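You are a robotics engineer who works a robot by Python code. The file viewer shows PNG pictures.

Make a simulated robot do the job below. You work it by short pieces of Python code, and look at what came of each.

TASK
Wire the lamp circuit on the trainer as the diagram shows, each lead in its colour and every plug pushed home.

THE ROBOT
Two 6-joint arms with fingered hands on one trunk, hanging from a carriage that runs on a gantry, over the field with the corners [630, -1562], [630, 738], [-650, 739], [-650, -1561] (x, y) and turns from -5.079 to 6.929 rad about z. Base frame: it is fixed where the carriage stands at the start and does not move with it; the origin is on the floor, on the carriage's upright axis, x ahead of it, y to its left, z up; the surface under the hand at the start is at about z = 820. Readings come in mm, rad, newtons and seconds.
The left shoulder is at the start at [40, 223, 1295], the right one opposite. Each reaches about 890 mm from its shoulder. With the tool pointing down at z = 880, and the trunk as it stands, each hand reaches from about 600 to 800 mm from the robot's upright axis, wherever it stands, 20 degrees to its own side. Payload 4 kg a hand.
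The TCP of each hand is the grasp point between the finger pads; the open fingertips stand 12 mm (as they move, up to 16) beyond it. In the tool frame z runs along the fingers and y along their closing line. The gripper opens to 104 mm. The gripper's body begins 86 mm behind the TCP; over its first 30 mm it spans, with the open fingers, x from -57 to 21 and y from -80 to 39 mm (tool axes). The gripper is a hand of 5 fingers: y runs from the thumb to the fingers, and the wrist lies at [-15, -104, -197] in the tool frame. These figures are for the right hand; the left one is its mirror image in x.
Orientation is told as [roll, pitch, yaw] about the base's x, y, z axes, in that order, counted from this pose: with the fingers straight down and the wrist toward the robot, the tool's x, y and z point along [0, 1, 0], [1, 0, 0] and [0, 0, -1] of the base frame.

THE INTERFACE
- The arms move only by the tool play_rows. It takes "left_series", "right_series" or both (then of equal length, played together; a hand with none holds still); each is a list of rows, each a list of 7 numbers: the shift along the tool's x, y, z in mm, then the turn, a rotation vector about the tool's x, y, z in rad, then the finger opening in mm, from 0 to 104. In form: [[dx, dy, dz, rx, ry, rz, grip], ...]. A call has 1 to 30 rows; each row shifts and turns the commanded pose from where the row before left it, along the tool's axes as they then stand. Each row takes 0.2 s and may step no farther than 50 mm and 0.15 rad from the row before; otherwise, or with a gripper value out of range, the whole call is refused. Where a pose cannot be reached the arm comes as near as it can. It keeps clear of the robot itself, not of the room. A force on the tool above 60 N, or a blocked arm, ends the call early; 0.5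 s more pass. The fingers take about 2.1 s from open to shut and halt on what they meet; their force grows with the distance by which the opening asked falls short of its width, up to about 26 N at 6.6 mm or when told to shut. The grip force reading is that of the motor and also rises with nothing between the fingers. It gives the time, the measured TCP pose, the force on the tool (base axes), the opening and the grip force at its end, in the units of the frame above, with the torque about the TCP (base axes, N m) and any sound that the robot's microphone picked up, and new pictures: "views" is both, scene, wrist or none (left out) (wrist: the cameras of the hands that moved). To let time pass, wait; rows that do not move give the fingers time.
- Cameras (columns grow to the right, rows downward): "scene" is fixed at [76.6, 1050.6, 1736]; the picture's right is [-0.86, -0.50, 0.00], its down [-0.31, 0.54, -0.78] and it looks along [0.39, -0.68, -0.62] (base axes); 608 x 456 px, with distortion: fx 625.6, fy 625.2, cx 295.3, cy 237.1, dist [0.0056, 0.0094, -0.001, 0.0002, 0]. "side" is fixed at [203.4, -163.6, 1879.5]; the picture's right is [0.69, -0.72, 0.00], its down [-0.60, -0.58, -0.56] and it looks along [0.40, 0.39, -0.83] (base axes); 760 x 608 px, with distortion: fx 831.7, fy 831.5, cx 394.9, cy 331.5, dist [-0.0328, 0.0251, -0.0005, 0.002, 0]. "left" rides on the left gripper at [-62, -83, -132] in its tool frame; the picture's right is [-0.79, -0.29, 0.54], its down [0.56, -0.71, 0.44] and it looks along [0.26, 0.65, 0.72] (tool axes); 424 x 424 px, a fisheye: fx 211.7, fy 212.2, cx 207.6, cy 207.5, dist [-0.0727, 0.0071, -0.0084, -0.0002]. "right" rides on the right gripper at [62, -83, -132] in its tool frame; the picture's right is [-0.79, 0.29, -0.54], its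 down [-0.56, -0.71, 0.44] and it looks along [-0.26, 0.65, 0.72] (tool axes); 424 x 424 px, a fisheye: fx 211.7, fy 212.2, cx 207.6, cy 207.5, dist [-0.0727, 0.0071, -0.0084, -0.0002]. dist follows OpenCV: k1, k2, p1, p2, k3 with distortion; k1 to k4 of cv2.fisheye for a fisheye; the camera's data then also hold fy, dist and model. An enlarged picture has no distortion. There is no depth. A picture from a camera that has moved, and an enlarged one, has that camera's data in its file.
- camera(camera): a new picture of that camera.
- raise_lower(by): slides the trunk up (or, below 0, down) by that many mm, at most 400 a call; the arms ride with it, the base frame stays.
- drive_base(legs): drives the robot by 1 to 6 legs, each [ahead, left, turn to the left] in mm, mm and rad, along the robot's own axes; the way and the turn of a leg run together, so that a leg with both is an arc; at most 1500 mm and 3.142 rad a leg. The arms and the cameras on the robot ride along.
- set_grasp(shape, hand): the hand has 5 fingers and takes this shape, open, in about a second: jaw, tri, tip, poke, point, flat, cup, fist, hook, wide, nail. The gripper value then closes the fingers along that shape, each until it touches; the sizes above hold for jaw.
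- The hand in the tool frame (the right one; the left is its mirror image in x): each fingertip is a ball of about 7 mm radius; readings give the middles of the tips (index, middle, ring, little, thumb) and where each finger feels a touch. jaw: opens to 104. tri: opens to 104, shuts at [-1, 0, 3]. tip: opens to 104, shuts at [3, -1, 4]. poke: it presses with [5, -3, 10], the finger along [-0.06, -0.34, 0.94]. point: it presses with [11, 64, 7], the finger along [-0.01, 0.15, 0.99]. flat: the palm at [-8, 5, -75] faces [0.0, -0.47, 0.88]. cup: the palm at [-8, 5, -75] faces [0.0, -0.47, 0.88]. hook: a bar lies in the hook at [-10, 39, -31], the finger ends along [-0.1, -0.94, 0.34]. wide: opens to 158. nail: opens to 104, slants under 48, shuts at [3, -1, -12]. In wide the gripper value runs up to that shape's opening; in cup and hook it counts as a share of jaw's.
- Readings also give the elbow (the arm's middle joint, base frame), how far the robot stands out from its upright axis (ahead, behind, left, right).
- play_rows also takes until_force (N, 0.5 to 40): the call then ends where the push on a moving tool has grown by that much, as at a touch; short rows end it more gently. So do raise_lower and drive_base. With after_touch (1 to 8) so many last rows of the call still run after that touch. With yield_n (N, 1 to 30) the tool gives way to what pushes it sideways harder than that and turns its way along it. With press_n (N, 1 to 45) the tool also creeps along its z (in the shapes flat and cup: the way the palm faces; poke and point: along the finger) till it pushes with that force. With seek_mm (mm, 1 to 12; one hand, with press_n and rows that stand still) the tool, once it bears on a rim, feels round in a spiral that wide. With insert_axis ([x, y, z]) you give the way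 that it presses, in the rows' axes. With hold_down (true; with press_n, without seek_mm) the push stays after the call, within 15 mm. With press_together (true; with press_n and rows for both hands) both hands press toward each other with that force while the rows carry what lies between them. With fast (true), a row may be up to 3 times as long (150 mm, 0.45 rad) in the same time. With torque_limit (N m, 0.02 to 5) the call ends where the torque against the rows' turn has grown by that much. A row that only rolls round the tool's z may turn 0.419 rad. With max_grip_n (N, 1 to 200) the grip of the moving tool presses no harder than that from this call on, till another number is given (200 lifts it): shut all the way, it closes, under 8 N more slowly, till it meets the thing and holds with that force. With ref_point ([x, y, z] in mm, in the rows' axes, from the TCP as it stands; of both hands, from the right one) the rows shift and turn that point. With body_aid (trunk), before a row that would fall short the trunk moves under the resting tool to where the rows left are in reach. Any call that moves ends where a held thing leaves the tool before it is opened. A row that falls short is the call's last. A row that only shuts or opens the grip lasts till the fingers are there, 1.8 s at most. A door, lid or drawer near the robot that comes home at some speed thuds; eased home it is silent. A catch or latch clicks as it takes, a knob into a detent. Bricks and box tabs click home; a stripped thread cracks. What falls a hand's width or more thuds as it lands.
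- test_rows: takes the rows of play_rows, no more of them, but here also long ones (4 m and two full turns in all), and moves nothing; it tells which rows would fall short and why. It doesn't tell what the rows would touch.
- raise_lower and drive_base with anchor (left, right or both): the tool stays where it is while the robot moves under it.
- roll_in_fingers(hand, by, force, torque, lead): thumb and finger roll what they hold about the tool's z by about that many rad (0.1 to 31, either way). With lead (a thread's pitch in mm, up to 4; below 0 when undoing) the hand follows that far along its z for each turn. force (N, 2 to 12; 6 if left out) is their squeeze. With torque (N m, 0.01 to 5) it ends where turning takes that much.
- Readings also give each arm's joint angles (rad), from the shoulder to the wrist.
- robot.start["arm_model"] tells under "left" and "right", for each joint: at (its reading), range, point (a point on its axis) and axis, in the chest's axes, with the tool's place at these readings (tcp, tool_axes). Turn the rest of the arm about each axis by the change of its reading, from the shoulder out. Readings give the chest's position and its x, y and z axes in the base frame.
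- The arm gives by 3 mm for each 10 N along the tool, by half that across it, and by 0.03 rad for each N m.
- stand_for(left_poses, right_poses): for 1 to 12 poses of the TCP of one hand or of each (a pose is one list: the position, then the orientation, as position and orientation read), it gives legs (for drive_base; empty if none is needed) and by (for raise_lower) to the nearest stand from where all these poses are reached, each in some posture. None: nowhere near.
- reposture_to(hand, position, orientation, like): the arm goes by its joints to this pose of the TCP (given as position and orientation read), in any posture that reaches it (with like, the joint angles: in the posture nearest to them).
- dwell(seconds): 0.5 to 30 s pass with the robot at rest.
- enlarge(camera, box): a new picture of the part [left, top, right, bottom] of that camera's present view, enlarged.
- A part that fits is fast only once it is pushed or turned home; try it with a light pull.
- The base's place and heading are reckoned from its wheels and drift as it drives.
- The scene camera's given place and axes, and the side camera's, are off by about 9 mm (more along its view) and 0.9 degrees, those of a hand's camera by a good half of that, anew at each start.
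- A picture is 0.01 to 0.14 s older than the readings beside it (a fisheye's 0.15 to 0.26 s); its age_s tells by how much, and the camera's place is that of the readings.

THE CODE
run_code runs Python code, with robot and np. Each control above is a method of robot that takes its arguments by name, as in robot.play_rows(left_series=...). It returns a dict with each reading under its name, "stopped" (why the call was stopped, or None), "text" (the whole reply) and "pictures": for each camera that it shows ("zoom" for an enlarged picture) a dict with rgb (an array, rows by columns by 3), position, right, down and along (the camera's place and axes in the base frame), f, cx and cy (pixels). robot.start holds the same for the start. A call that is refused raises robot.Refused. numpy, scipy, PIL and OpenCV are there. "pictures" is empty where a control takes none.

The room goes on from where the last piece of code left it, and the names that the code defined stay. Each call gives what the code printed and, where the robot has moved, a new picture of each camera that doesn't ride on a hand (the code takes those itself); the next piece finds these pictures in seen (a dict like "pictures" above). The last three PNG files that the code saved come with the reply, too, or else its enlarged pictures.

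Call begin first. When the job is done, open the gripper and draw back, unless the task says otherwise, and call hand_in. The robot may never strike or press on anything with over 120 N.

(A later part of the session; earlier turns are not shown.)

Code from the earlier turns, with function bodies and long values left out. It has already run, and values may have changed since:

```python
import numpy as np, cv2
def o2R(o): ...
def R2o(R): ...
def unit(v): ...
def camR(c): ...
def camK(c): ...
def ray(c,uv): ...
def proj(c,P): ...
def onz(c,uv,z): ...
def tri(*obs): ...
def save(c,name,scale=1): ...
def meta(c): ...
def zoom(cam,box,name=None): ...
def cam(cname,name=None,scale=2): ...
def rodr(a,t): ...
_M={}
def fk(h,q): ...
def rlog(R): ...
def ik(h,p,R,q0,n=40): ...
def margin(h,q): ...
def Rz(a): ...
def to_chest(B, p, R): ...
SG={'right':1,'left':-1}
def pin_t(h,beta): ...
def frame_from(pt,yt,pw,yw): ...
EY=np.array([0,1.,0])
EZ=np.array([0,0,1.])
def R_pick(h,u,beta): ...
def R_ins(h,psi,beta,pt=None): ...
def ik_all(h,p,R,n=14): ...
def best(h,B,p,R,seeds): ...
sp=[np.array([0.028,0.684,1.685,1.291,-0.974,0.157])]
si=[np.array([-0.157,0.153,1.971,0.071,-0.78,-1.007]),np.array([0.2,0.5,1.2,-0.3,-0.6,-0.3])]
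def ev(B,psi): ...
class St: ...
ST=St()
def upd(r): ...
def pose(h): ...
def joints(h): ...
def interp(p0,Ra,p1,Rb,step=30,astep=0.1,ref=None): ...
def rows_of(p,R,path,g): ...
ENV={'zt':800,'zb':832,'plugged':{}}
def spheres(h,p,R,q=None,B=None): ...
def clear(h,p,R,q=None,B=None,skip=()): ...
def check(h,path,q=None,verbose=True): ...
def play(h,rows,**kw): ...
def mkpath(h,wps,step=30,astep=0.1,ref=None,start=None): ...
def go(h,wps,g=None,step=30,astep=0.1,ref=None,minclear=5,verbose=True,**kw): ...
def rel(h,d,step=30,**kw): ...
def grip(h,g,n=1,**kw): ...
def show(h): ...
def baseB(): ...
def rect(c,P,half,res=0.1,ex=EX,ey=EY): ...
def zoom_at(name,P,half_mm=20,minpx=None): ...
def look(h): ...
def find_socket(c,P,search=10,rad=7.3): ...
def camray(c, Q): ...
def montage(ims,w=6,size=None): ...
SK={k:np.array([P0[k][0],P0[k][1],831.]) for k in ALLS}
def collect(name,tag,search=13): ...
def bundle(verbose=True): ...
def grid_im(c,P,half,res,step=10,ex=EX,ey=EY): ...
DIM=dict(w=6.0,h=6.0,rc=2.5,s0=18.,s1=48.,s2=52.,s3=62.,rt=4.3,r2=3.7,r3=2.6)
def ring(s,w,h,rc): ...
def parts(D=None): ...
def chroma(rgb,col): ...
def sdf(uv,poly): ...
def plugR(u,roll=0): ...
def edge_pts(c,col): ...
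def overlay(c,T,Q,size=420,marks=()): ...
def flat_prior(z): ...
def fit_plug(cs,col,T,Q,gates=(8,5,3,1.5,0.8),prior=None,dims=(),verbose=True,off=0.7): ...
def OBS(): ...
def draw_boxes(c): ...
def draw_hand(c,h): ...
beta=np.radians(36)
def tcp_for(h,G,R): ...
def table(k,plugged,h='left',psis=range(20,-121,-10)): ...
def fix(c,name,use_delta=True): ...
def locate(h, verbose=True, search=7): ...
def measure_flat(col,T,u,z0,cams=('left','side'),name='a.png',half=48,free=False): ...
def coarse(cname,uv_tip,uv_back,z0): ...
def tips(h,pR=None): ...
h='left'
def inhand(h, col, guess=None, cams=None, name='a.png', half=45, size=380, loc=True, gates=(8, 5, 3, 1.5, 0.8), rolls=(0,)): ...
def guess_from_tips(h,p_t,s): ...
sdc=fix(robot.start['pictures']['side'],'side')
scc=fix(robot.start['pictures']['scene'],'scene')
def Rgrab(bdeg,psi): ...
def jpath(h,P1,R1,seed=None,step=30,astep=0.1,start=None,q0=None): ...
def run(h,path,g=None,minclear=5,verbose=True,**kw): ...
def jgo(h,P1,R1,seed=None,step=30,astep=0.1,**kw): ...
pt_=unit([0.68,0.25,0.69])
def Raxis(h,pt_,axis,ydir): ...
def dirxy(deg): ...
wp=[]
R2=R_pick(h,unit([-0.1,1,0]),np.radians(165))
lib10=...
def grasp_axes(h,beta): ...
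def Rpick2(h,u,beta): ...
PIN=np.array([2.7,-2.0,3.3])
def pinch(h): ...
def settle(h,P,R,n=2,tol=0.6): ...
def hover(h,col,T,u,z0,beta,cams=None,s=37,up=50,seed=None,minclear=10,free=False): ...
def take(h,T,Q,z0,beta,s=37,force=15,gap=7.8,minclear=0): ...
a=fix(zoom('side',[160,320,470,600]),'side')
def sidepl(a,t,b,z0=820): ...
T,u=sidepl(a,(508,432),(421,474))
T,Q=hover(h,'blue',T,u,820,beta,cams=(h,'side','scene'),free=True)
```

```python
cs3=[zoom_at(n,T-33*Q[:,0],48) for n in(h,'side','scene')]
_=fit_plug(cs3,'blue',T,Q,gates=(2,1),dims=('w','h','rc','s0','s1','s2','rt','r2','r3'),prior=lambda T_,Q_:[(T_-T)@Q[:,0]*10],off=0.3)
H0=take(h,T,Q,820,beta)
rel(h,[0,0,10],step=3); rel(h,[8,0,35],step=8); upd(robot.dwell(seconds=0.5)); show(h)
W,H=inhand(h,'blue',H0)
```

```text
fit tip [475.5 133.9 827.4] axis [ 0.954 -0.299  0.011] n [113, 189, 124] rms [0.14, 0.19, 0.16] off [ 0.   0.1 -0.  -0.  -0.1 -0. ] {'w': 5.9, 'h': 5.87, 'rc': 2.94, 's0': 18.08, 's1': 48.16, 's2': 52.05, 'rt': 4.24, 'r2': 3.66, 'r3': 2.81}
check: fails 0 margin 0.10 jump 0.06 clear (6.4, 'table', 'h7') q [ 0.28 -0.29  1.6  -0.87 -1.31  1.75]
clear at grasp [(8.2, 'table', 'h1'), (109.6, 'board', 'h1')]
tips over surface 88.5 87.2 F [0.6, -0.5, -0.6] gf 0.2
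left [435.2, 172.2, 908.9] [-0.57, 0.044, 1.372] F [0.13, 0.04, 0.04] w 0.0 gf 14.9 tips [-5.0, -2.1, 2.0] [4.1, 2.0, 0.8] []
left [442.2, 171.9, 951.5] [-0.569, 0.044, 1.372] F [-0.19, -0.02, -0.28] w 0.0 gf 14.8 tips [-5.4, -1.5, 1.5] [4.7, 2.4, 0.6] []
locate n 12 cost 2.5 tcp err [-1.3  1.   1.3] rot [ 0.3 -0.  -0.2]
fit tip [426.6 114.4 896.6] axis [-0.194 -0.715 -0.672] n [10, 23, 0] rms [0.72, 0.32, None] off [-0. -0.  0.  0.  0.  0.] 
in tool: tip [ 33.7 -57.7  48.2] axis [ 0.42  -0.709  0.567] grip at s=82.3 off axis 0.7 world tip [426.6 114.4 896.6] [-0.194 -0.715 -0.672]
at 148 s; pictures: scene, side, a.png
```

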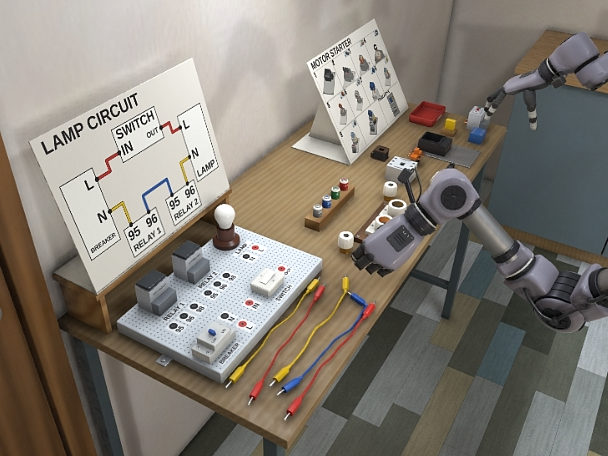

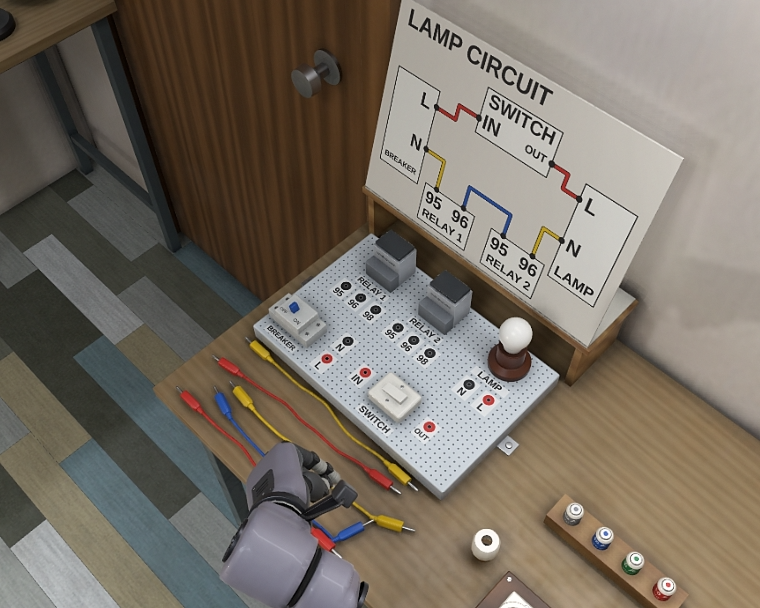

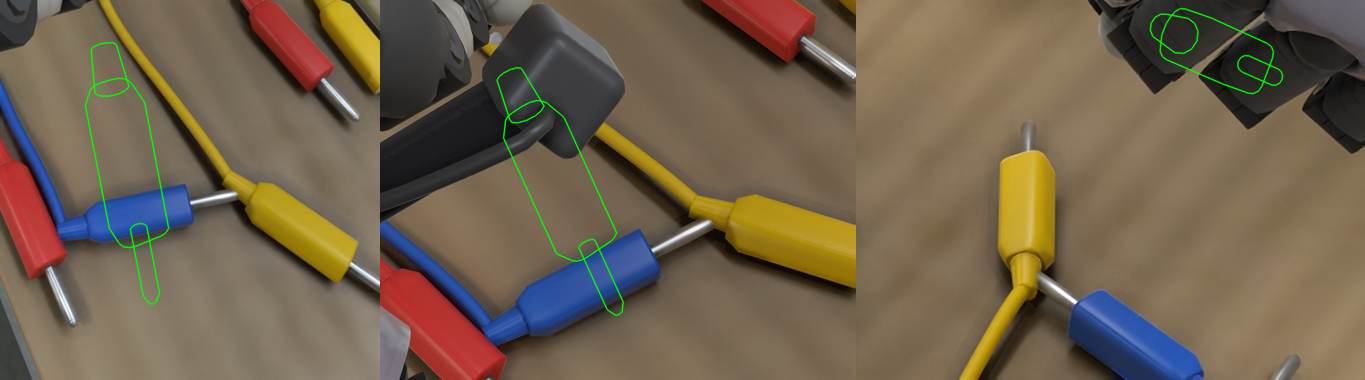

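```python
DIM.update(w=5.95,h=5.95,rc=2.8,s1=48.1,s2=52.1,rt=4.35,r2=3.8,r3=2.85)
R=Rpick2(h,Q[:,0],beta); P=tcp_for(h,T-37*Q[:,0],R); p,Ra=pose(h)
r=robot.test_rows(left_series=rows_of(p,Ra,interp(p,Ra,P,R,40),0)); print({k:v for k,v in r.items() if k!='pictures'})
print(robot.stand_for(left_poses=[list(P)+list(R2o(R))])['text'])
```

```text
{'stopped': None, 'text': "left hand would fall short: row 1, 2, 3, 4 (row 1: the arm would meet the robot's body; short by 6.0 mm and 0.017 rad; another posture of the arm reaches the last pose; with body_aid the robot looks for a place from which the rows are in reach)\nleft fingertips at the last pose, as now bent (base frame): [[441.0, 144.0, 830.0], [394.0, 149.0, 870.0], [376.0, 148.0, 866.0], [360.0, 145.0, 861.0], [434.0, 149.0, 826.0]]", 'left hand would fall short': "row 1, 2, 3, 4 (row 1: the arm would meet the robot's body; short by 6.0 mm and 0.017 rad; another posture of the arm reaches the last pose; with body_aid the robot looks for a place from which the rows are in reach)", 'left fingertips at the last pose, as now bent (base frame)': [[441.0, 144.0, 830.0], [394.0, 149.0, 870.0], [376.0, 148.0, 866.0], [360.0, 145.0, 861.0], [434.0, 149.0, 826.0]]}
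legs: []
by: 0.0
at 148 s; pictures: scene, side
```

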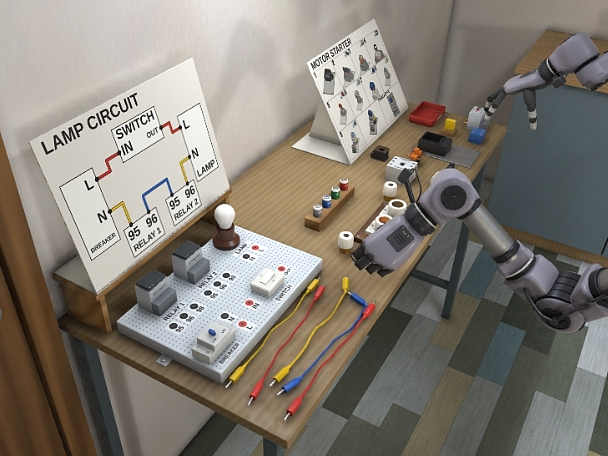

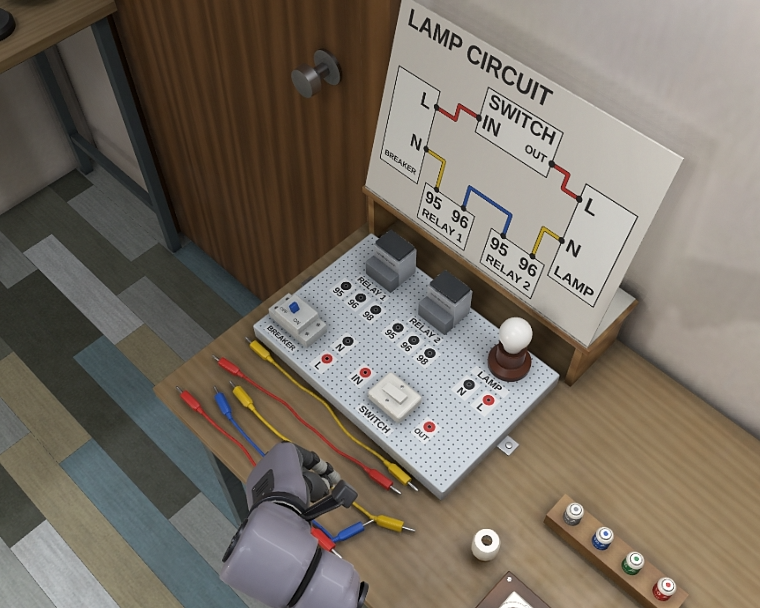

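```python
lib11=r'''
def margin(h,q):
    r=_M[h]['rng']; return min(np.minimum(q-r[:,0],r[:,1]-q).min(),q[1]+0.15)
def run(h,path,g=None,minclear=5,verbose=True,**kw):
    f,mm,j,w,q=check(h,path,verbose=verbose)
    if f or j>0.6 or w[0]<minclear: raise RuntimeError('path refused by own check %s %s %s'%(f,j,w))
    g=ST.grip[h] if g is None else g; k=int(np.ceil(len(path)/29)); sub=path[k-1::k]+([path[-1]] if len(path)%k else [])
    t=robot.test_rows(**{h+'_series':rows_of(*pose(h),sub,g)})
    if t.get(h+' hand would fall short') not in (None,'none','no row','nowhere','no',[]) and 'row' in str(t.get(h+' hand would fall short')) and '(' in str(t.get(h+' hand would fall short')): raise RuntimeError(t['text'])
    r=play(h,rows_of(*pose(h),path,g),**kw); p,R=pose(h)
    if not r['stopped'] and np.linalg.norm(p-path[-1][0])>5: raise RuntimeError('fell short by %s'%(path[-1][0]-p))
    return r
def go(h,wps,g=None,step=30,astep=0.1,ref=None,**kw): return run(h,mkpath(h,wps,step,astep,ref),g,**kw)
def stand(x,y,z=None,hd=0):
    B=baseB()
    if z is not None and z>B[3]+3: upd(robot.raise_lower(by=float(z-B[3])))
    d=Rz(B[2]).T@np.array([x-B[0],y-B[1],0])
    if np.linalg.norm(d)>3: upd(robot.drive_base(legs=[[float(d[0]),float(d[1]),0]]))
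    if abs(hd-B[2])>0.02: upd(robot.drive_base(legs=[[0,0,float(hd-B[2])]]))
    if z is not None and z<B[3]-3: upd(robot.raise_lower(by=float(z-B[3])))
    print('stand',np.round(baseB(),3))
'''
open('lib11.py','w').write(lib11); exec(lib11)
grip(h,26)
stand(-110,-280,1240)
T,Q=hover(h,'blue',T,Q[:,0],820,beta,cams=(h,'side','scene'),free=True)
H0=take(h,T,Q,820,beta)
rel(h,[0,0,10],step=3); rel(h,[8,0,35],step=8); upd(robot.dwell(seconds=0.5)); show(h)
W,H=inhand(h,'blue',H0,name='b.png')
```

```text
stand [-109.7   -281.9     -0.003 1236.   ]
check: fails 0 margin 0.00 jump 0.09 clear (50.6, 'table', 'h7') q [ 0.14  0.25  1.84 -0.34 -1.43  1.76]
locate n 12 cost 1.2 tcp err [-0.6 -0.5  0.4] rot [-0.   0.1 -0.6]
fit tip [475.4 133.8 826.9] axis [ 0.953 -0.302  0.003] n [56, 118, 123] rms [0.16, 0.19, 0.21] off [-0.2 -0.  -0.   0.1 -0.1 -0.1] 
check: fails 0 margin 0.36 jump 0.03 clear (6.3, 'table', 'h7') q [ 0.14  0.21  1.7  -0.4  -1.29  1.81]
clear at grasp [(8.4, 'table', 'h1'), (109.8, 'board', 'h1')]
tips over surface 10.8 10.0 F [-0.6, -0.7, 1.2] gf 0.1
left [437.6, 150.3, 832.7] [-0.631, 0.075, 1.529] F [0.24, -0.91, 3.9] w 4.9 gf 15.1 tips [-5.5, 6.8, 3.0] [1.0, -11.0, 3.5] [('left_touch', [[-3.6, 4.2, 4.9], None, None, None, [0.0, -6.3, 3.4]])]
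STOPPED: stopped in row 4 (left hand): the held thing left the tool; the commanded pose is now the measured one
left [443.6, 148.7, 875.9] [-0.625, 0.077, 1.531] F [-0.14, 0.3, 0.34] w 0.1 gf 15.0 tips [-6.5, 3.0, 3.2] [3.3, -1.0, 1.3] []
locate n 12 cost 0.7 tcp err [-0.5  0.2  0.7] rot [ 0.6  0.3 -0.4]
fit tip [465.4 147.8 851.8] axis [ 0.667  0.179 -0.723] n [18, 14, 0] rms [0.44, 0.53, None] off [-0.  -0.   0.1  0.1  0.   0. ] 
in tool: tip [-3.7  1.7 33.2] axis [-0.122  0.26   0.958] grip at s=30.0 off axis 7.6 world tip [465.4 147.8 851.8] [ 0.667  0.179 -0.723]
at 164 s; pictures: scene, side, a.png, b.png
```

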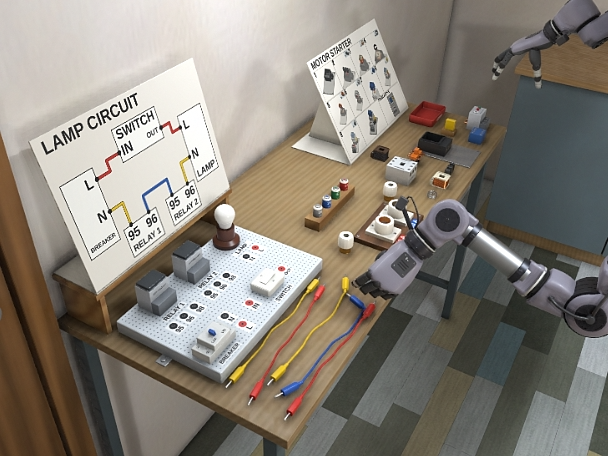

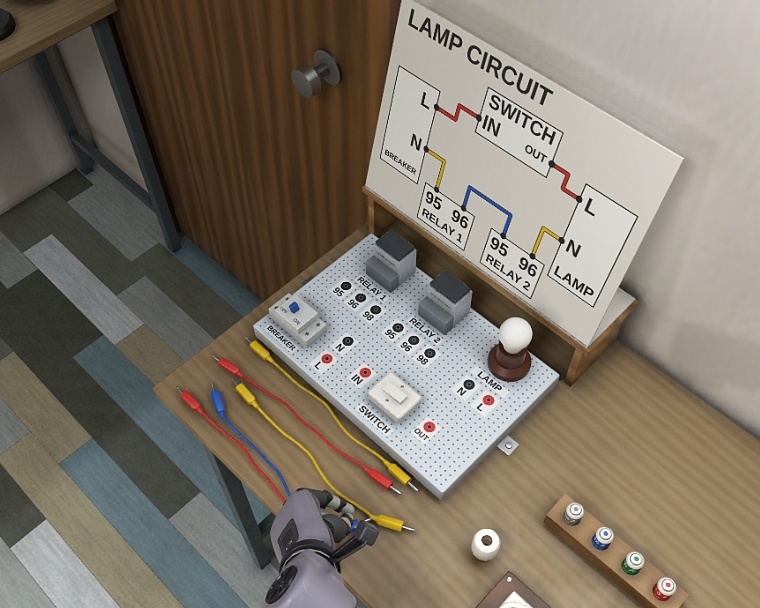

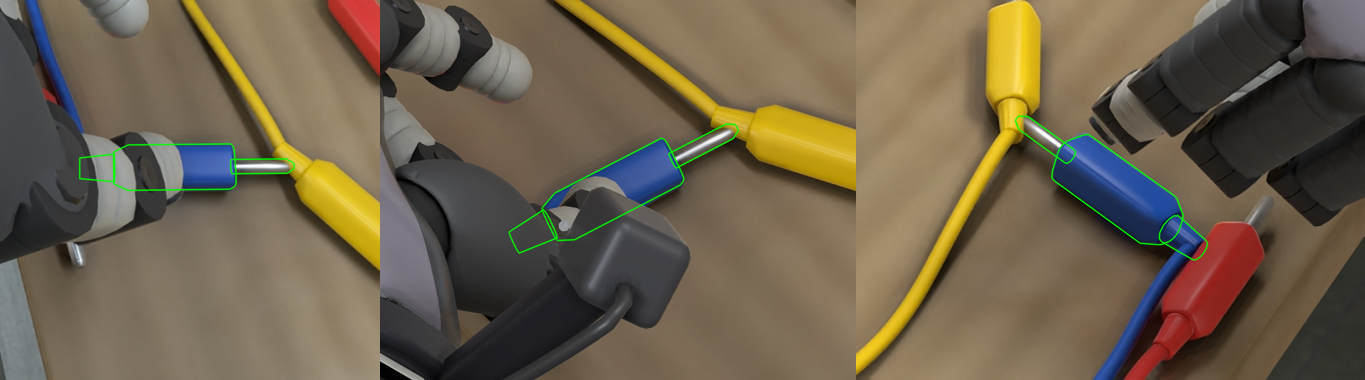

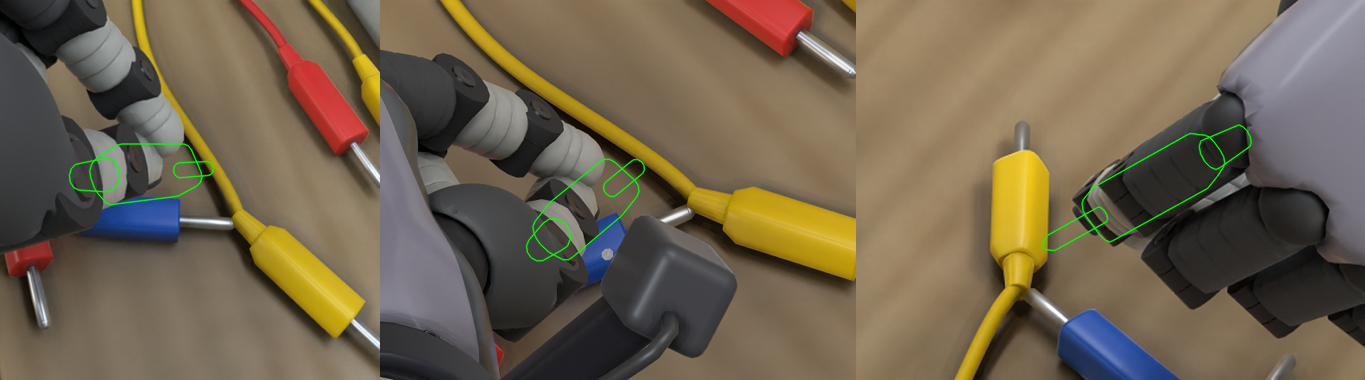

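```python
lib12=r'''
def tipz(h,z0): a,b=tips(h); return np.array([a[2],b[2]])+ST.err[2]-z0
def descend(h,T,Q,z0,beta,s=37,gap=7.3,minclear=0):
    u=unit([Q[0,0],Q[1,0],0]); R=Rpick2(h,u,beta); G=T-s*Q[:,0]; f=np.array(ST.r[h+'_fingertips'])
    P=tcp_for(h,G,R); P[2]=z0+gap-min((R@f[0])[2],(R@f[4])[2]); P=P-ST.err
    go(h,[(P+[0,0,25],R),(P+[0,0,8],R)],step=12,minclear=minclear); settle(h,P+[0,0,8],R,1)
    print('clear at grasp',clear(h,P+ST.err,R,skip=('h0','h7'))[:2])
    p,_=pose(h); rel(h,P-p+[0,0,1.0],step=3)
    for i in range(6):
        z=tipz(h,z0); tc=ST.r.get(h+'_touch'); F=ST.r[h+'_contact_force']; p,_=pose(h)
        print('  tips z',np.round(z,1),'xy err',np.round((p-P)[:2],1),'Fz',F[2],'gf',ST.r[h+'_finger_force'],'touch',tc)
        if z.min()<gap+0.3 or tc or F[2]>2: break
        rel(h,[0,0,-min(1.2,max(0.5,z.min()-gap))])
def closeon(h,T,Q,force=10):
    grip(h,0,4,max_grip_n=force); show(h)
    p,R=pose(h); return R.T@(T-p-ST.err),R.T@Q
'''
open('lib12.py','w').write(lib12); exec(lib12)
grip(h,26); locate(h)
T,Q=measure_flat('blue',T,Q[:,0],820,cams=(h,'side','scene'),free=True)
descend(h,T,Q,820,beta)
look(h); save(np.hstack([overlay(zoom_at(n,T-33*Q[:,0],40),T,Q,420) for n in(h,'side','scene')]),'b.png')
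```

```text
locate n 12 cost 0.7 tcp err [-0.5  0.2  0.6] rot [ 0.5  0.3 -0.4]
fit tip [473.6 137.5 825.4] axis [ 0.928 -0.372  0.005] n [0, 31, 118] rms [None, 0.16, 0.16] off [-0.  0. -0.  0. -0.  0.] 
check: fails 0 margin 0.39 jump 0.03 clear (7.8, 'table', 'h7') q [ 0.11  0.26  1.73 -0.31 -1.26  1.75]
clear at grasp [(8.0, 'table', 'h1'), (108.5, 'board', 'h1')]
  tips z [10.2 10.4] xy err [-0.1  0.9] Fz 4.3 gf 0.0 touch [None, None, None, None, [5.7, -22.5, 11.4]]
at 168 s; pictures: scene, side, a.png, b.png
```

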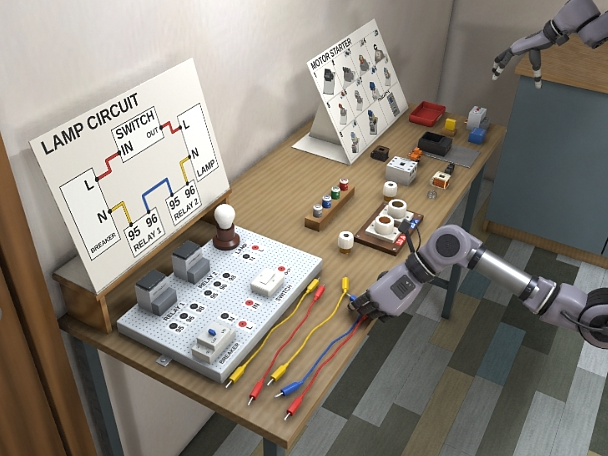

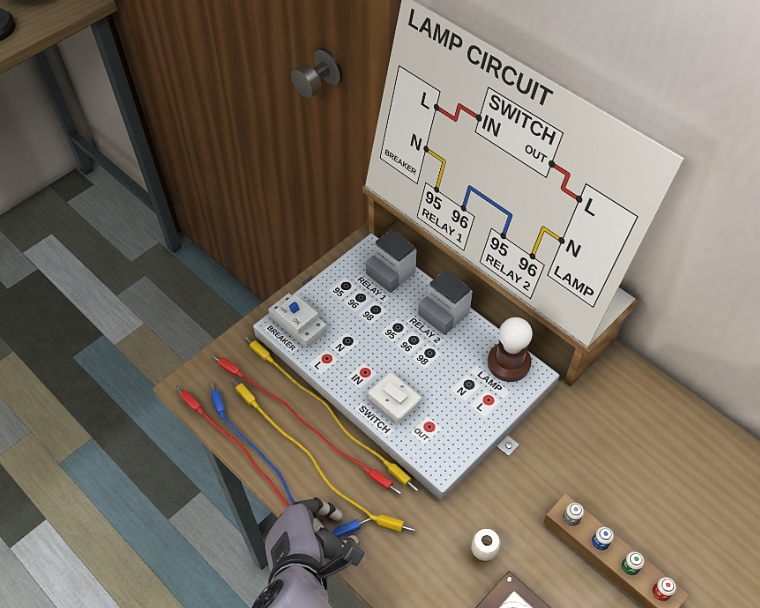

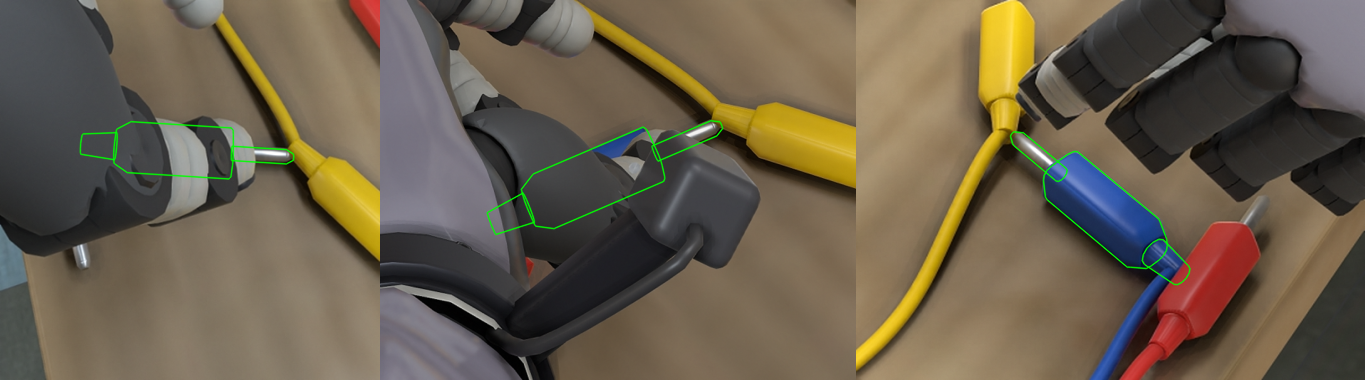

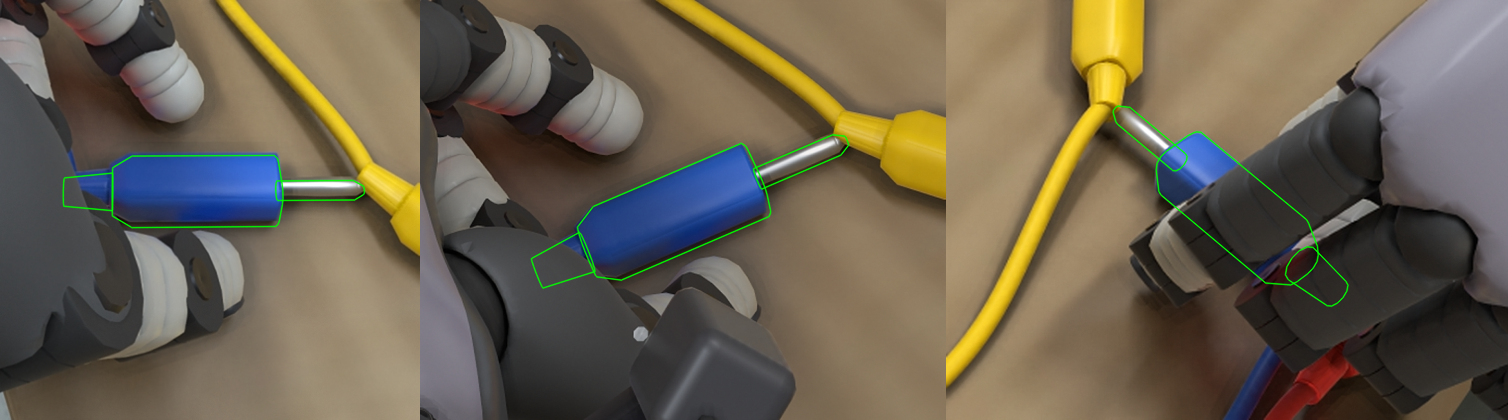

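```python
lib13=r'''
ROLL=0.085
def Rpick2(h,u,beta):
    pt,ce=grasp_axes(h,beta); u=unit([u[0],u[1],0]); n=SG[h]*np.cross(u,EZ)*np.sign(np.cos(beta))
    return frame_from(pt,ce,u,unit(n-ROLL*EZ))
def descend(h,T,Q,z0,beta,s=37,minclear=0):
    u=unit([Q[0,0],Q[1,0],0]); R=Rpick2(h,u,beta); G=T-s*Q[:,0]; f=np.array(ST.r[h+'_fingertips']); gap=8.6*abs(np.cos(beta))+5.7*abs(np.sin(beta))
    P=tcp_for(h,G,R); P[2]=z0+max(gap-(R@f[4])[2],7.3-(R@f[0])[2]); P=P-ST.err
    p,_=pose(h)
    go(h,([(P+[0,0,25],R)] if p[2]>P[2]+25 else [])+[(P+[0,0,8],R)],step=12,minclear=minclear); settle(h,P+[0,0,8],R,1)
    print('clear at grasp',clear(h,P+ST.err,R,skip=('h0','h7'))[:2])
    p,_=pose(h); rel(h,P-p+[0,0,1.0],step=3)
    for i in range(6):
        z=tipz(h,z0); tc=ST.r.get(h+'_touch'); F=ST.r[h+'_contact_force']; p,_=pose(h)
        print('  tips z',np.round(z,1),'xy err',np.round((p-P)[:2],1),'Fz',F[2],'gf',ST.r[h+'_finger_force'],'touch',tc)
        if tc or F[2]>2 or z.min()<6.3: break
        rel(h,[0,0,-0.8])
'''
open('lib13.py','w').write(lib13); exec(lib13)
rel(h,[0,0,6]); descend(h,T,Q,820,beta)
H0=closeon(h,T,Q,8); print(tipz(h,820))
rel(h,[0,0,8],step=2); grip(h,0,3); show(h)
W,H=inhand(h,'blue',H0,name='b.png')
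```

```text
check: fails 0 margin 0.45 jump 0.12 clear (8.7, 'table', 'h0') q [ 0.13  0.3   1.74 -0.19 -1.33  1.75]
clear at grasp [(7.5, 'table', 'h1'), (108.3, 'board', 'h1')]
  tips z [ 9.  11.8] xy err [0.6 1.2] Fz 3.4 gf 0.2 touch [[-2.3, 19.8, 12.4], None, None, None, None]
left [436.9, 153.1, 829.5] [-0.605, 0.157, 1.459] F [-0.1, 0.38, 3.36] w 7.4 gf 7.8 tips [-6.0, 10.0, 3.8] [0.0, -10.7, 3.2] [('left_touch', [[-5.7, 5.4, 4.7], None, None, None, [0.8, -8.7, 4.8]])]
[8.83  9.183]
left [434.8, 152.3, 837.0] [-0.603, 0.157, 1.46] F [-0.13, -0.5, -0.24] w 8.0 gf 3.5 tips [-6.2, 11.4, 3.9] [0.4, -12.0, 3.2] [('left_touch', [[-5.1, 6.3, 4.0], None, None, None, [-0.9, -5.7, 2.7]])]
locate n 12 cost 0.9 tcp err [-0.8  0.4  0.3] rot [ 0.8  0.4 -0.5]
fit tip [473.8 141.  831.3] axis [ 0.948 -0.316 -0.049] n [88, 111, 46] rms [0.18, 0.16, 0.31] off [-0.1  0.1 -0.   0.  -0.2 -0. ] 
in tool: tip [-29.7  -6.1  29. ] axis [-0.759 -0.199  0.62 ] grip at s=37.2 off axis 3.2 world tip [473.8 141.  831.3] [ 0.948 -0.316 -0.049]
at 175 s; pictures: scene, side, b.png
```

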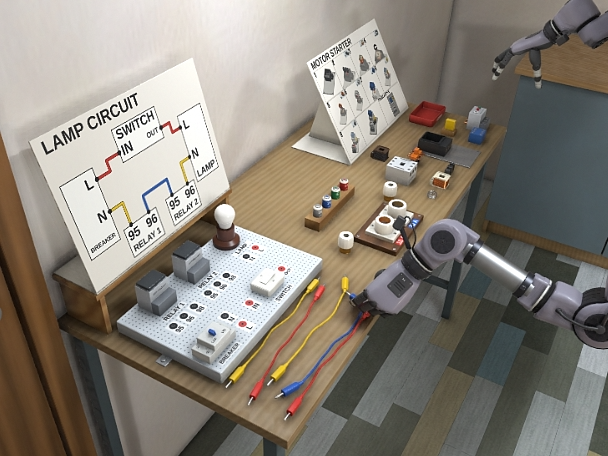

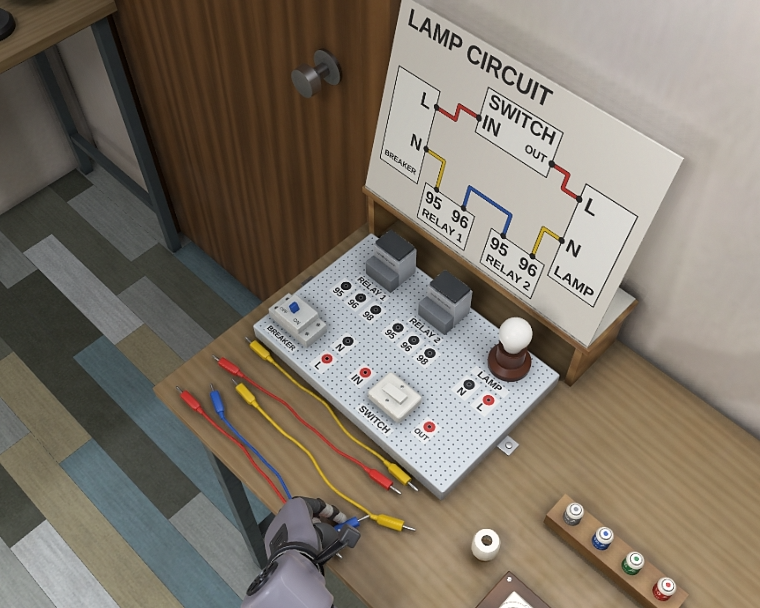

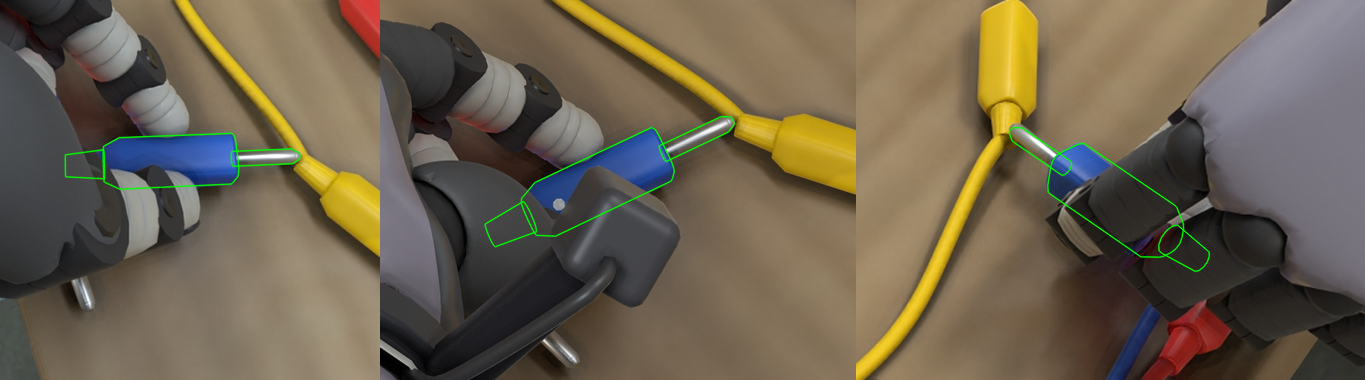

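```python
for f in (12,18):
    grip(h,0,5,max_grip_n=f); show(h); upd(robot.dwell(seconds=2)); show(h)
    W,H=inhand(h,'blue',H,name='b.png')
```

```text
left [434.8, 152.3, 837.0] [-0.603, 0.157, 1.46] F [0.08, -0.01, -0.13] w 8.0 gf 5.3 tips [-5.6, 10.2, 4.2] [0.3, -10.4, 2.8] [('left_touch', [[-5.7, 5.9, 4.3], None, None, None, [-1.8, -5.3, 2.4]])]
left [434.8, 152.3, 837.0] [-0.603, 0.157, 1.46] F [-0.06, 0.1, -0.02] w 8.3 gf 5.0 tips [-5.6, 10.2, 4.2] [0.3, -10.4, 2.8] [('left_touch', [[-5.3, 6.4, 4.3], None, None, None, [-1.1, -6.7, 2.8]])]
locate n 12 cost 1.0 tcp err [-0.9  0.4  0.3] rot [ 0.9  0.4 -0.5]
fit tip [473.1 139.5 831.4] axis [ 0.933 -0.357 -0.046] n [93, 111, 46] rms [0.19, 0.2, 0.32] off [-0.1  0.1 -0.  -0.  -0.1 -0. ] 
in tool: tip [-29.3  -7.7  28.8] axis [-0.749 -0.241  0.617] grip at s=37.4 off axis 3.0 world tip [473.1 139.5 831.4] [ 0.933 -0.357 -0.046]
left [434.8, 152.3, 837.0] [-0.603, 0.157, 1.46] F [0.22, -0.11, -0.2] w 5.3 gf 8.3 tips [-5.6, 10.2, 4.2] [0.3, -10.4, 2.8] [('left_touch', [[-5.1, 6.0, 4.0], None, None, None, [-1.0, -5.8, 4.3]])]
left [434.8, 152.3, 837.0] [-0.603, 0.157, 1.46] F [0.08, 0.21, -0.3] w 5.3 gf 8.6 tips [-5.6, 10.2, 4.2] [0.3, -10.4, 2.8] [('left_touch', [[-5.5, 6.2, 4.2], None, None, None, [-0.9, -6.6, 3.7]])]
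locate n 12 cost 1.0 tcp err [-0.9  0.4  0.2] rot [ 0.9  0.4 -0.5]
fit tip [473.4 139.6 830.7] axis [ 0.934 -0.353 -0.053] n [88, 112, 44] rms [0.24, 0.25, 0.29] off [-0.1  0.  -0.   0.1 -0.1 -0. ] 
in tool: tip [-29.1  -7.5  29.5] axis [-0.746 -0.236  0.623] grip at s=37.7 off axis 3.3 world tip [473.4 139.6 830.7] [ 0.934 -0.353 -0.053]
at 181 s; pictures: scene, side, b.png
```

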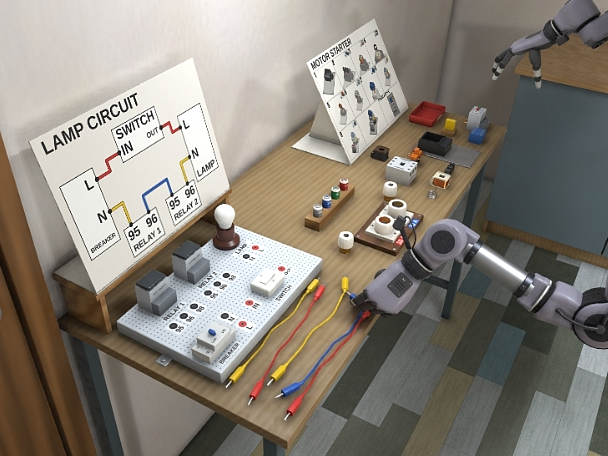

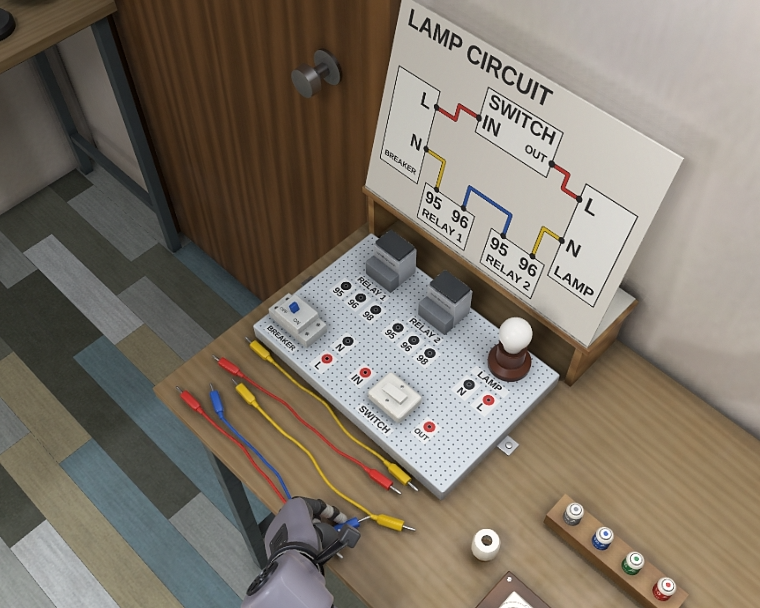

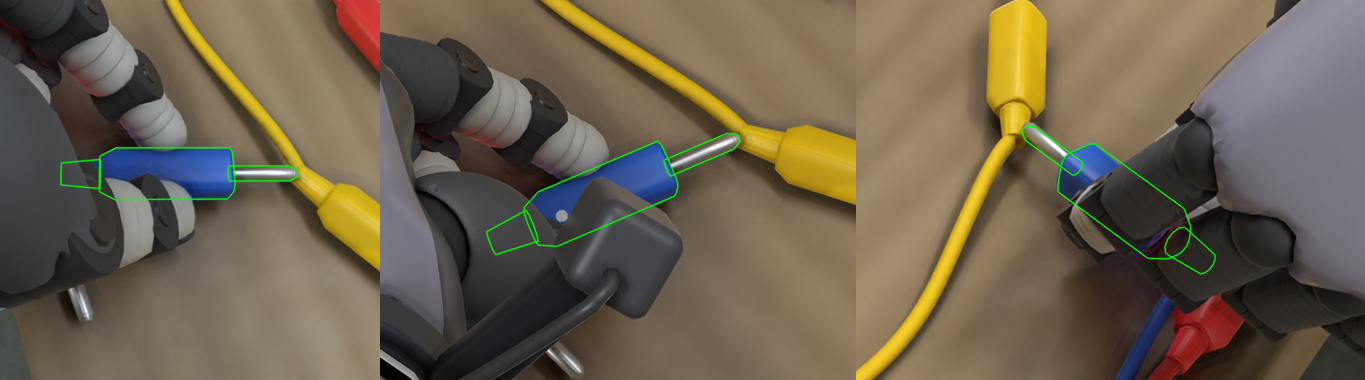

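```python
def pickmap(h,plugged,xs,ys,angs,z0=850):
    old=ENV['plugged']; ENV['plugged']={j:SK[j] for j in plugged}
    for x in xs:
        s='%d: '%x
        for y in ys:
            ok=[]
            for a in angs:
                R=Rpick2(h,dirxy(a),beta); p=tcp_for(h,[x,y,z0+9],R)
                c=[k for k in clear(h,p,R) if k[1] not in(('board','table') if z0==850 else ('table',))][0][0]
                ok.append('#' if c>8 else '+' if c>3 else '.')
            s+=' %d:%s'%(y,''.join(ok))
        print(s)
    ENV['plugged']=old
print('angles -165..45 step 15'); pickmap(h,['R1_96'],(710,690,670,650,620,590),(320,280,240,200,160),range(-165,46,15))
```

```text
angles -165..45 step 15
710:  320:.........+####+ 280:.......+###.... 240:........#.....# 200:.....+##+...+## 160:........+.+####
690:  320:.........####+. 280:......#####.... 240:.....+##+...... 200:....###.......+ 160:....###....####
670:  320:.....++..####+. 280:.+#+.##+++#.... 240:...+........... 200:...+........... 160:..###+.....++##
650:  320:#...+....####+. 280:.##+##++....... 240:............... 200:............... 160:.+##+.......+##
620:  320:+..+....+#####. 280:...+##++....... 240:............... 200:............... 160:+++.........+##
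590:  320:##.....+####### 280:...+###+....... 240:............... 200:............... 160:+..........+###
at 181 s; pictures: none, as the robot has not moved
```

```python
def Rins(h,H,psi): return frame_from(H[1][:,0],EY,-EZ,dirxy(psi))
def tcp_tip(H,tip,R): return np.array(tip,float)-R@H[0]
p,R=pose(h); Ri=Rins(h,H,-20)
go(h,[(p+[10,10,40],R),([465,230,950],R)],step=10); show(h)
run(h,jpath(h,[470,380,1100],Ri,step=12,astep=0.05)); show(h)
```

```text
check: fails 0 margin 0.45 jump 0.02 clear (15.9, 'table', 'h0') q [ 0.33  0.56  1.75  0.09 -1.51  1.7 ]
left [467.2, 230.5, 949.9] [-0.602, 0.158, 1.462] F [0.4, -0.6, 0.5] w 5.2 gf 8.3 tips [-5.6, 10.2, 4.2] [0.3, -10.4, 2.8] [('left_touch', [[-4.7, 6.2, 4.7], None, None, None, [-1.5, -5.2, 4.5]])]
check: fails 0 margin 0.51 jump 0.05 clear (121.4, 'board', 'h0') q [ 0.26  1.09  1.69  0.5  -0.82 -0.29]
left [467.0, 379.2, 1101.5] [0.872, -0.242, -0.346] F [0.3, -0.1, 0.6] w 5.2 gf 8.1 tips [-5.6, 10.2, 4.2] [0.3, -10.4, 2.8] [('left_touch', [[-4.5, 5.8, 4.2], None, None, None, [-0.6, -6.3, 4.5]])]
at 194 s; pictures: scene, side
```

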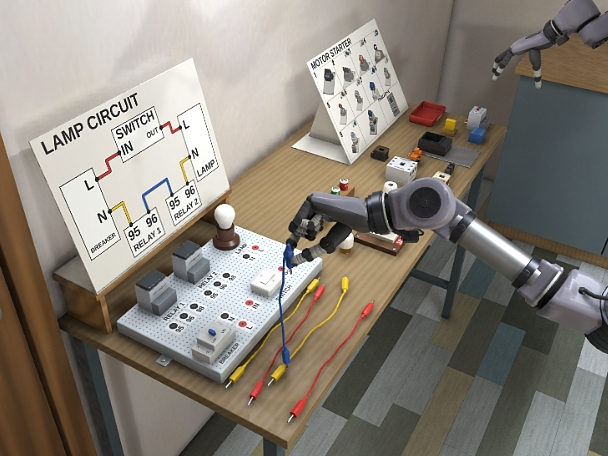

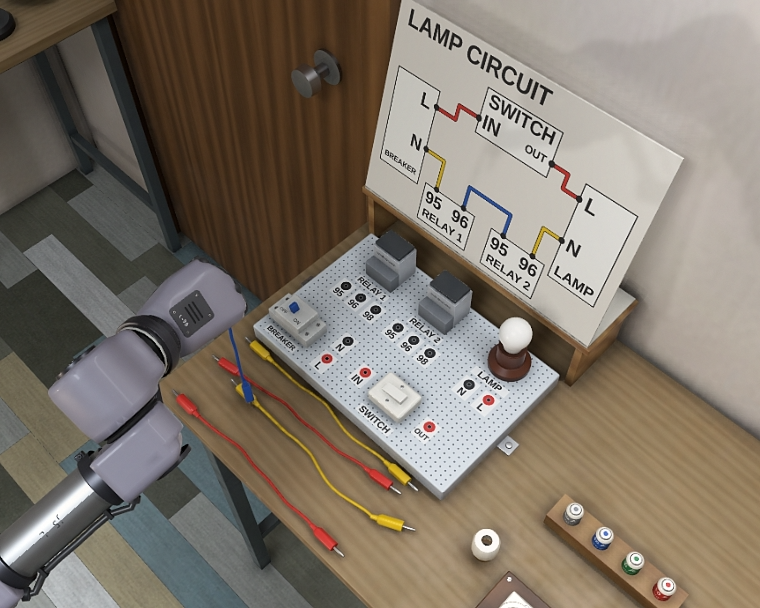

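```python
upd(robot.raise_lower(by=55)); p,R=pose(h); go(h,[([510,350,1185],R)],step=10)
B=baseB(); upd(robot.drive_base(legs=[[-10-B[0],-130-B[1],0]],anchor='left')); print(baseB()); show(h); print(joints(h))
upd(robot.dwell(seconds=3))
W,H=inhand(h,'blue',H,name='b.png')
p,R=pose(h); save(np.hstack([cv2.resize(zoom_at(n,p-[0,0,130],190)['rgb'],None,fx=k,fy=k) for n,k in(('side',456/607),('scene',1))]),'a.png')
```

```text
check: fails 0 margin 0.83 jump 0.07 clear (272.7, 'card', 'h3') q [ 0.57  0.83  1.62  0.41 -1.04 -0.53]
(-10.0, -132.3, np.float64(-0.0025999941413570957), 1290.7)
left [510.7, 346.4, 1186.8] [0.878, -0.239, -0.35] F [-0.3, 1.0, 0.0] w 5.2 gf 8.3 tips [-5.6, 10.2, 4.2] [0.3, -10.4, 2.8] [('left_touch', [[-5.5, 5.3, 3.9], None, None, None, [-0.9, -5.9, 4.1]])]
[ 0.286  0.789  2.269  0.178 -1.426 -0.216]
locate n 11 cost 4.1 tcp err [0.7 0.5 2.2] rot [ 1.8 -1.4 -0.4]
fit tip [ 512.6  350.9 1146.4] axis [-0.014 -0.024 -1.   ] n [86, 0, 86] rms [0.24, None, 0.37] off [-0.1 -0.   0.  -0.   0.   0.1] 
in tool: tip [-29.5  -9.9  29.2] axis [-0.766 -0.239  0.596] grip at s=38.3 off axis 3.9 world tip [ 512.6  350.9 1146.4] [-0.014 -0.024 -1.   ]
Traceback (most recent call last):
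  File "code46", line 6, in <module>
    p,R=pose(h); save(np.hstack([cv2.resize(zoom_at(n,p-[0,0,130],190)['rgb'],None,fx=k,fy=k) for n,k in(('side',456/607),('scene',1))]),'a.png')
                      ~~~~~~~~~^^^^^^^^^^^^^^^^^^^^^^^^^^^^^^^^^^^^^^^^^^^^^^^^^^^^^^^^^^^^^^^^^^^^^^^^^^^^^^^^^^^^^^^^^^^^^^^^^^^^^^^^^
ValueError: all the input array dimensions except for the concatenation axis must match exactly, but along dimension 0, the array at index 0 has size 456 and the array at index 1 has size 454
at 206 s; pictures: scene, side, b.png
```

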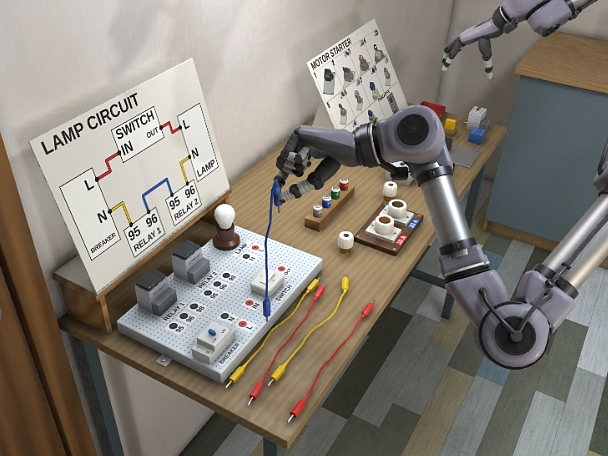

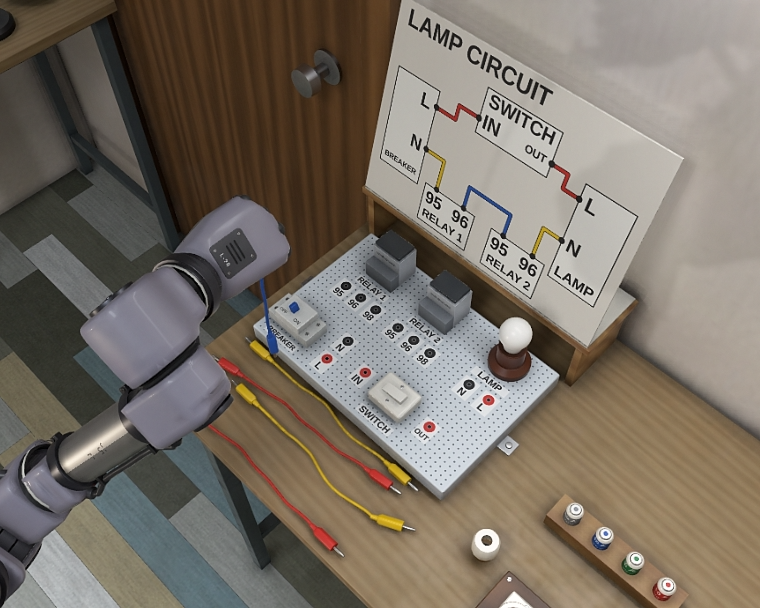

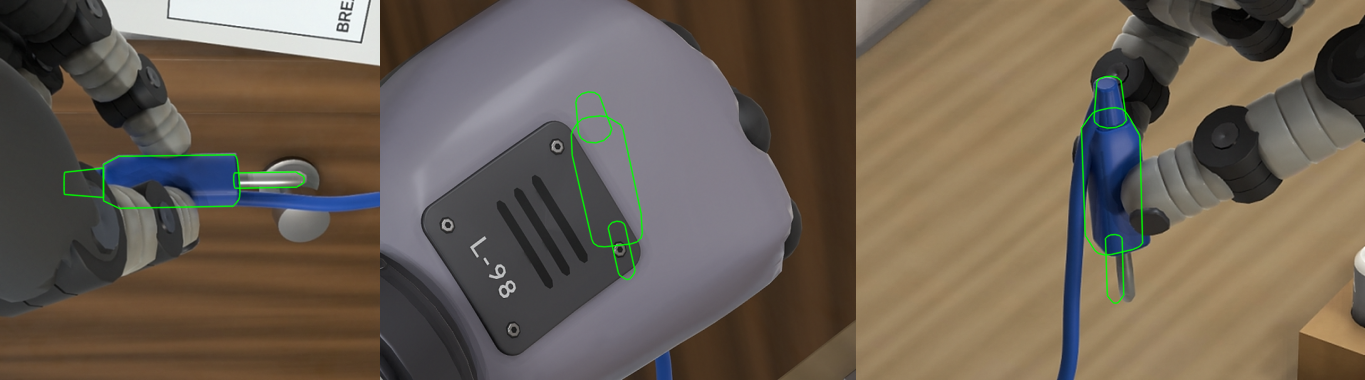

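```python
def hcat(ims,H=420): return np.hstack([cv2.resize(i,(int(i.shape[1]*H/i.shape[0]),H),interpolation=cv2.INTER_AREA if i.shape[0]>H else cv2.INTER_CUBIC) for i in ims])
X,e=tri((sdc,(273,356)),(scc,(267,321))); p,R=pose(h); print(X,e,X-p); dang=X-p
Ri=Rins(h,H,-40)
go(h,[([692-dang[0]-5,180-dang[1],1186],Ri)],step=6,astep=0.03); upd(robot.dwell(seconds=3)); show(h)
p,R=pose(h); cs=[zoom_at(n,p+dang+[0,0,20],70) for n in('side','scene')]; save(hcat([c['rgb'] for c in cs]),'a.png'); print([c['rgb'].shape for c in cs])
```

```text
[521.587 370.613 915.894] [0.3850951636087168, 0.3850951636085581] [  10.987   23.713 -270.906]
check: fails 0 margin 0.07 jump 0.06 clear (114.2, 'card', 'h1') q [ 0.72 -0.08  1.81 -0.1  -1.3  -0.95]
left [674.8, 154.9, 1186.1] [0.915, -0.243, -0.702] F [-0.09, -0.13, -0.26] w 5.9 gf 8.1 tips [-5.6, 10.2, 4.2] [0.3, -10.4, 2.8] [('left_touch', [[-4.9, 6.3, 4.0], None, None, None, [-0.6, -6.0, 4.3]])]
[(607, 760, 3), (454, 608, 3)]
at 219 s; pictures: scene, side, a.png
```

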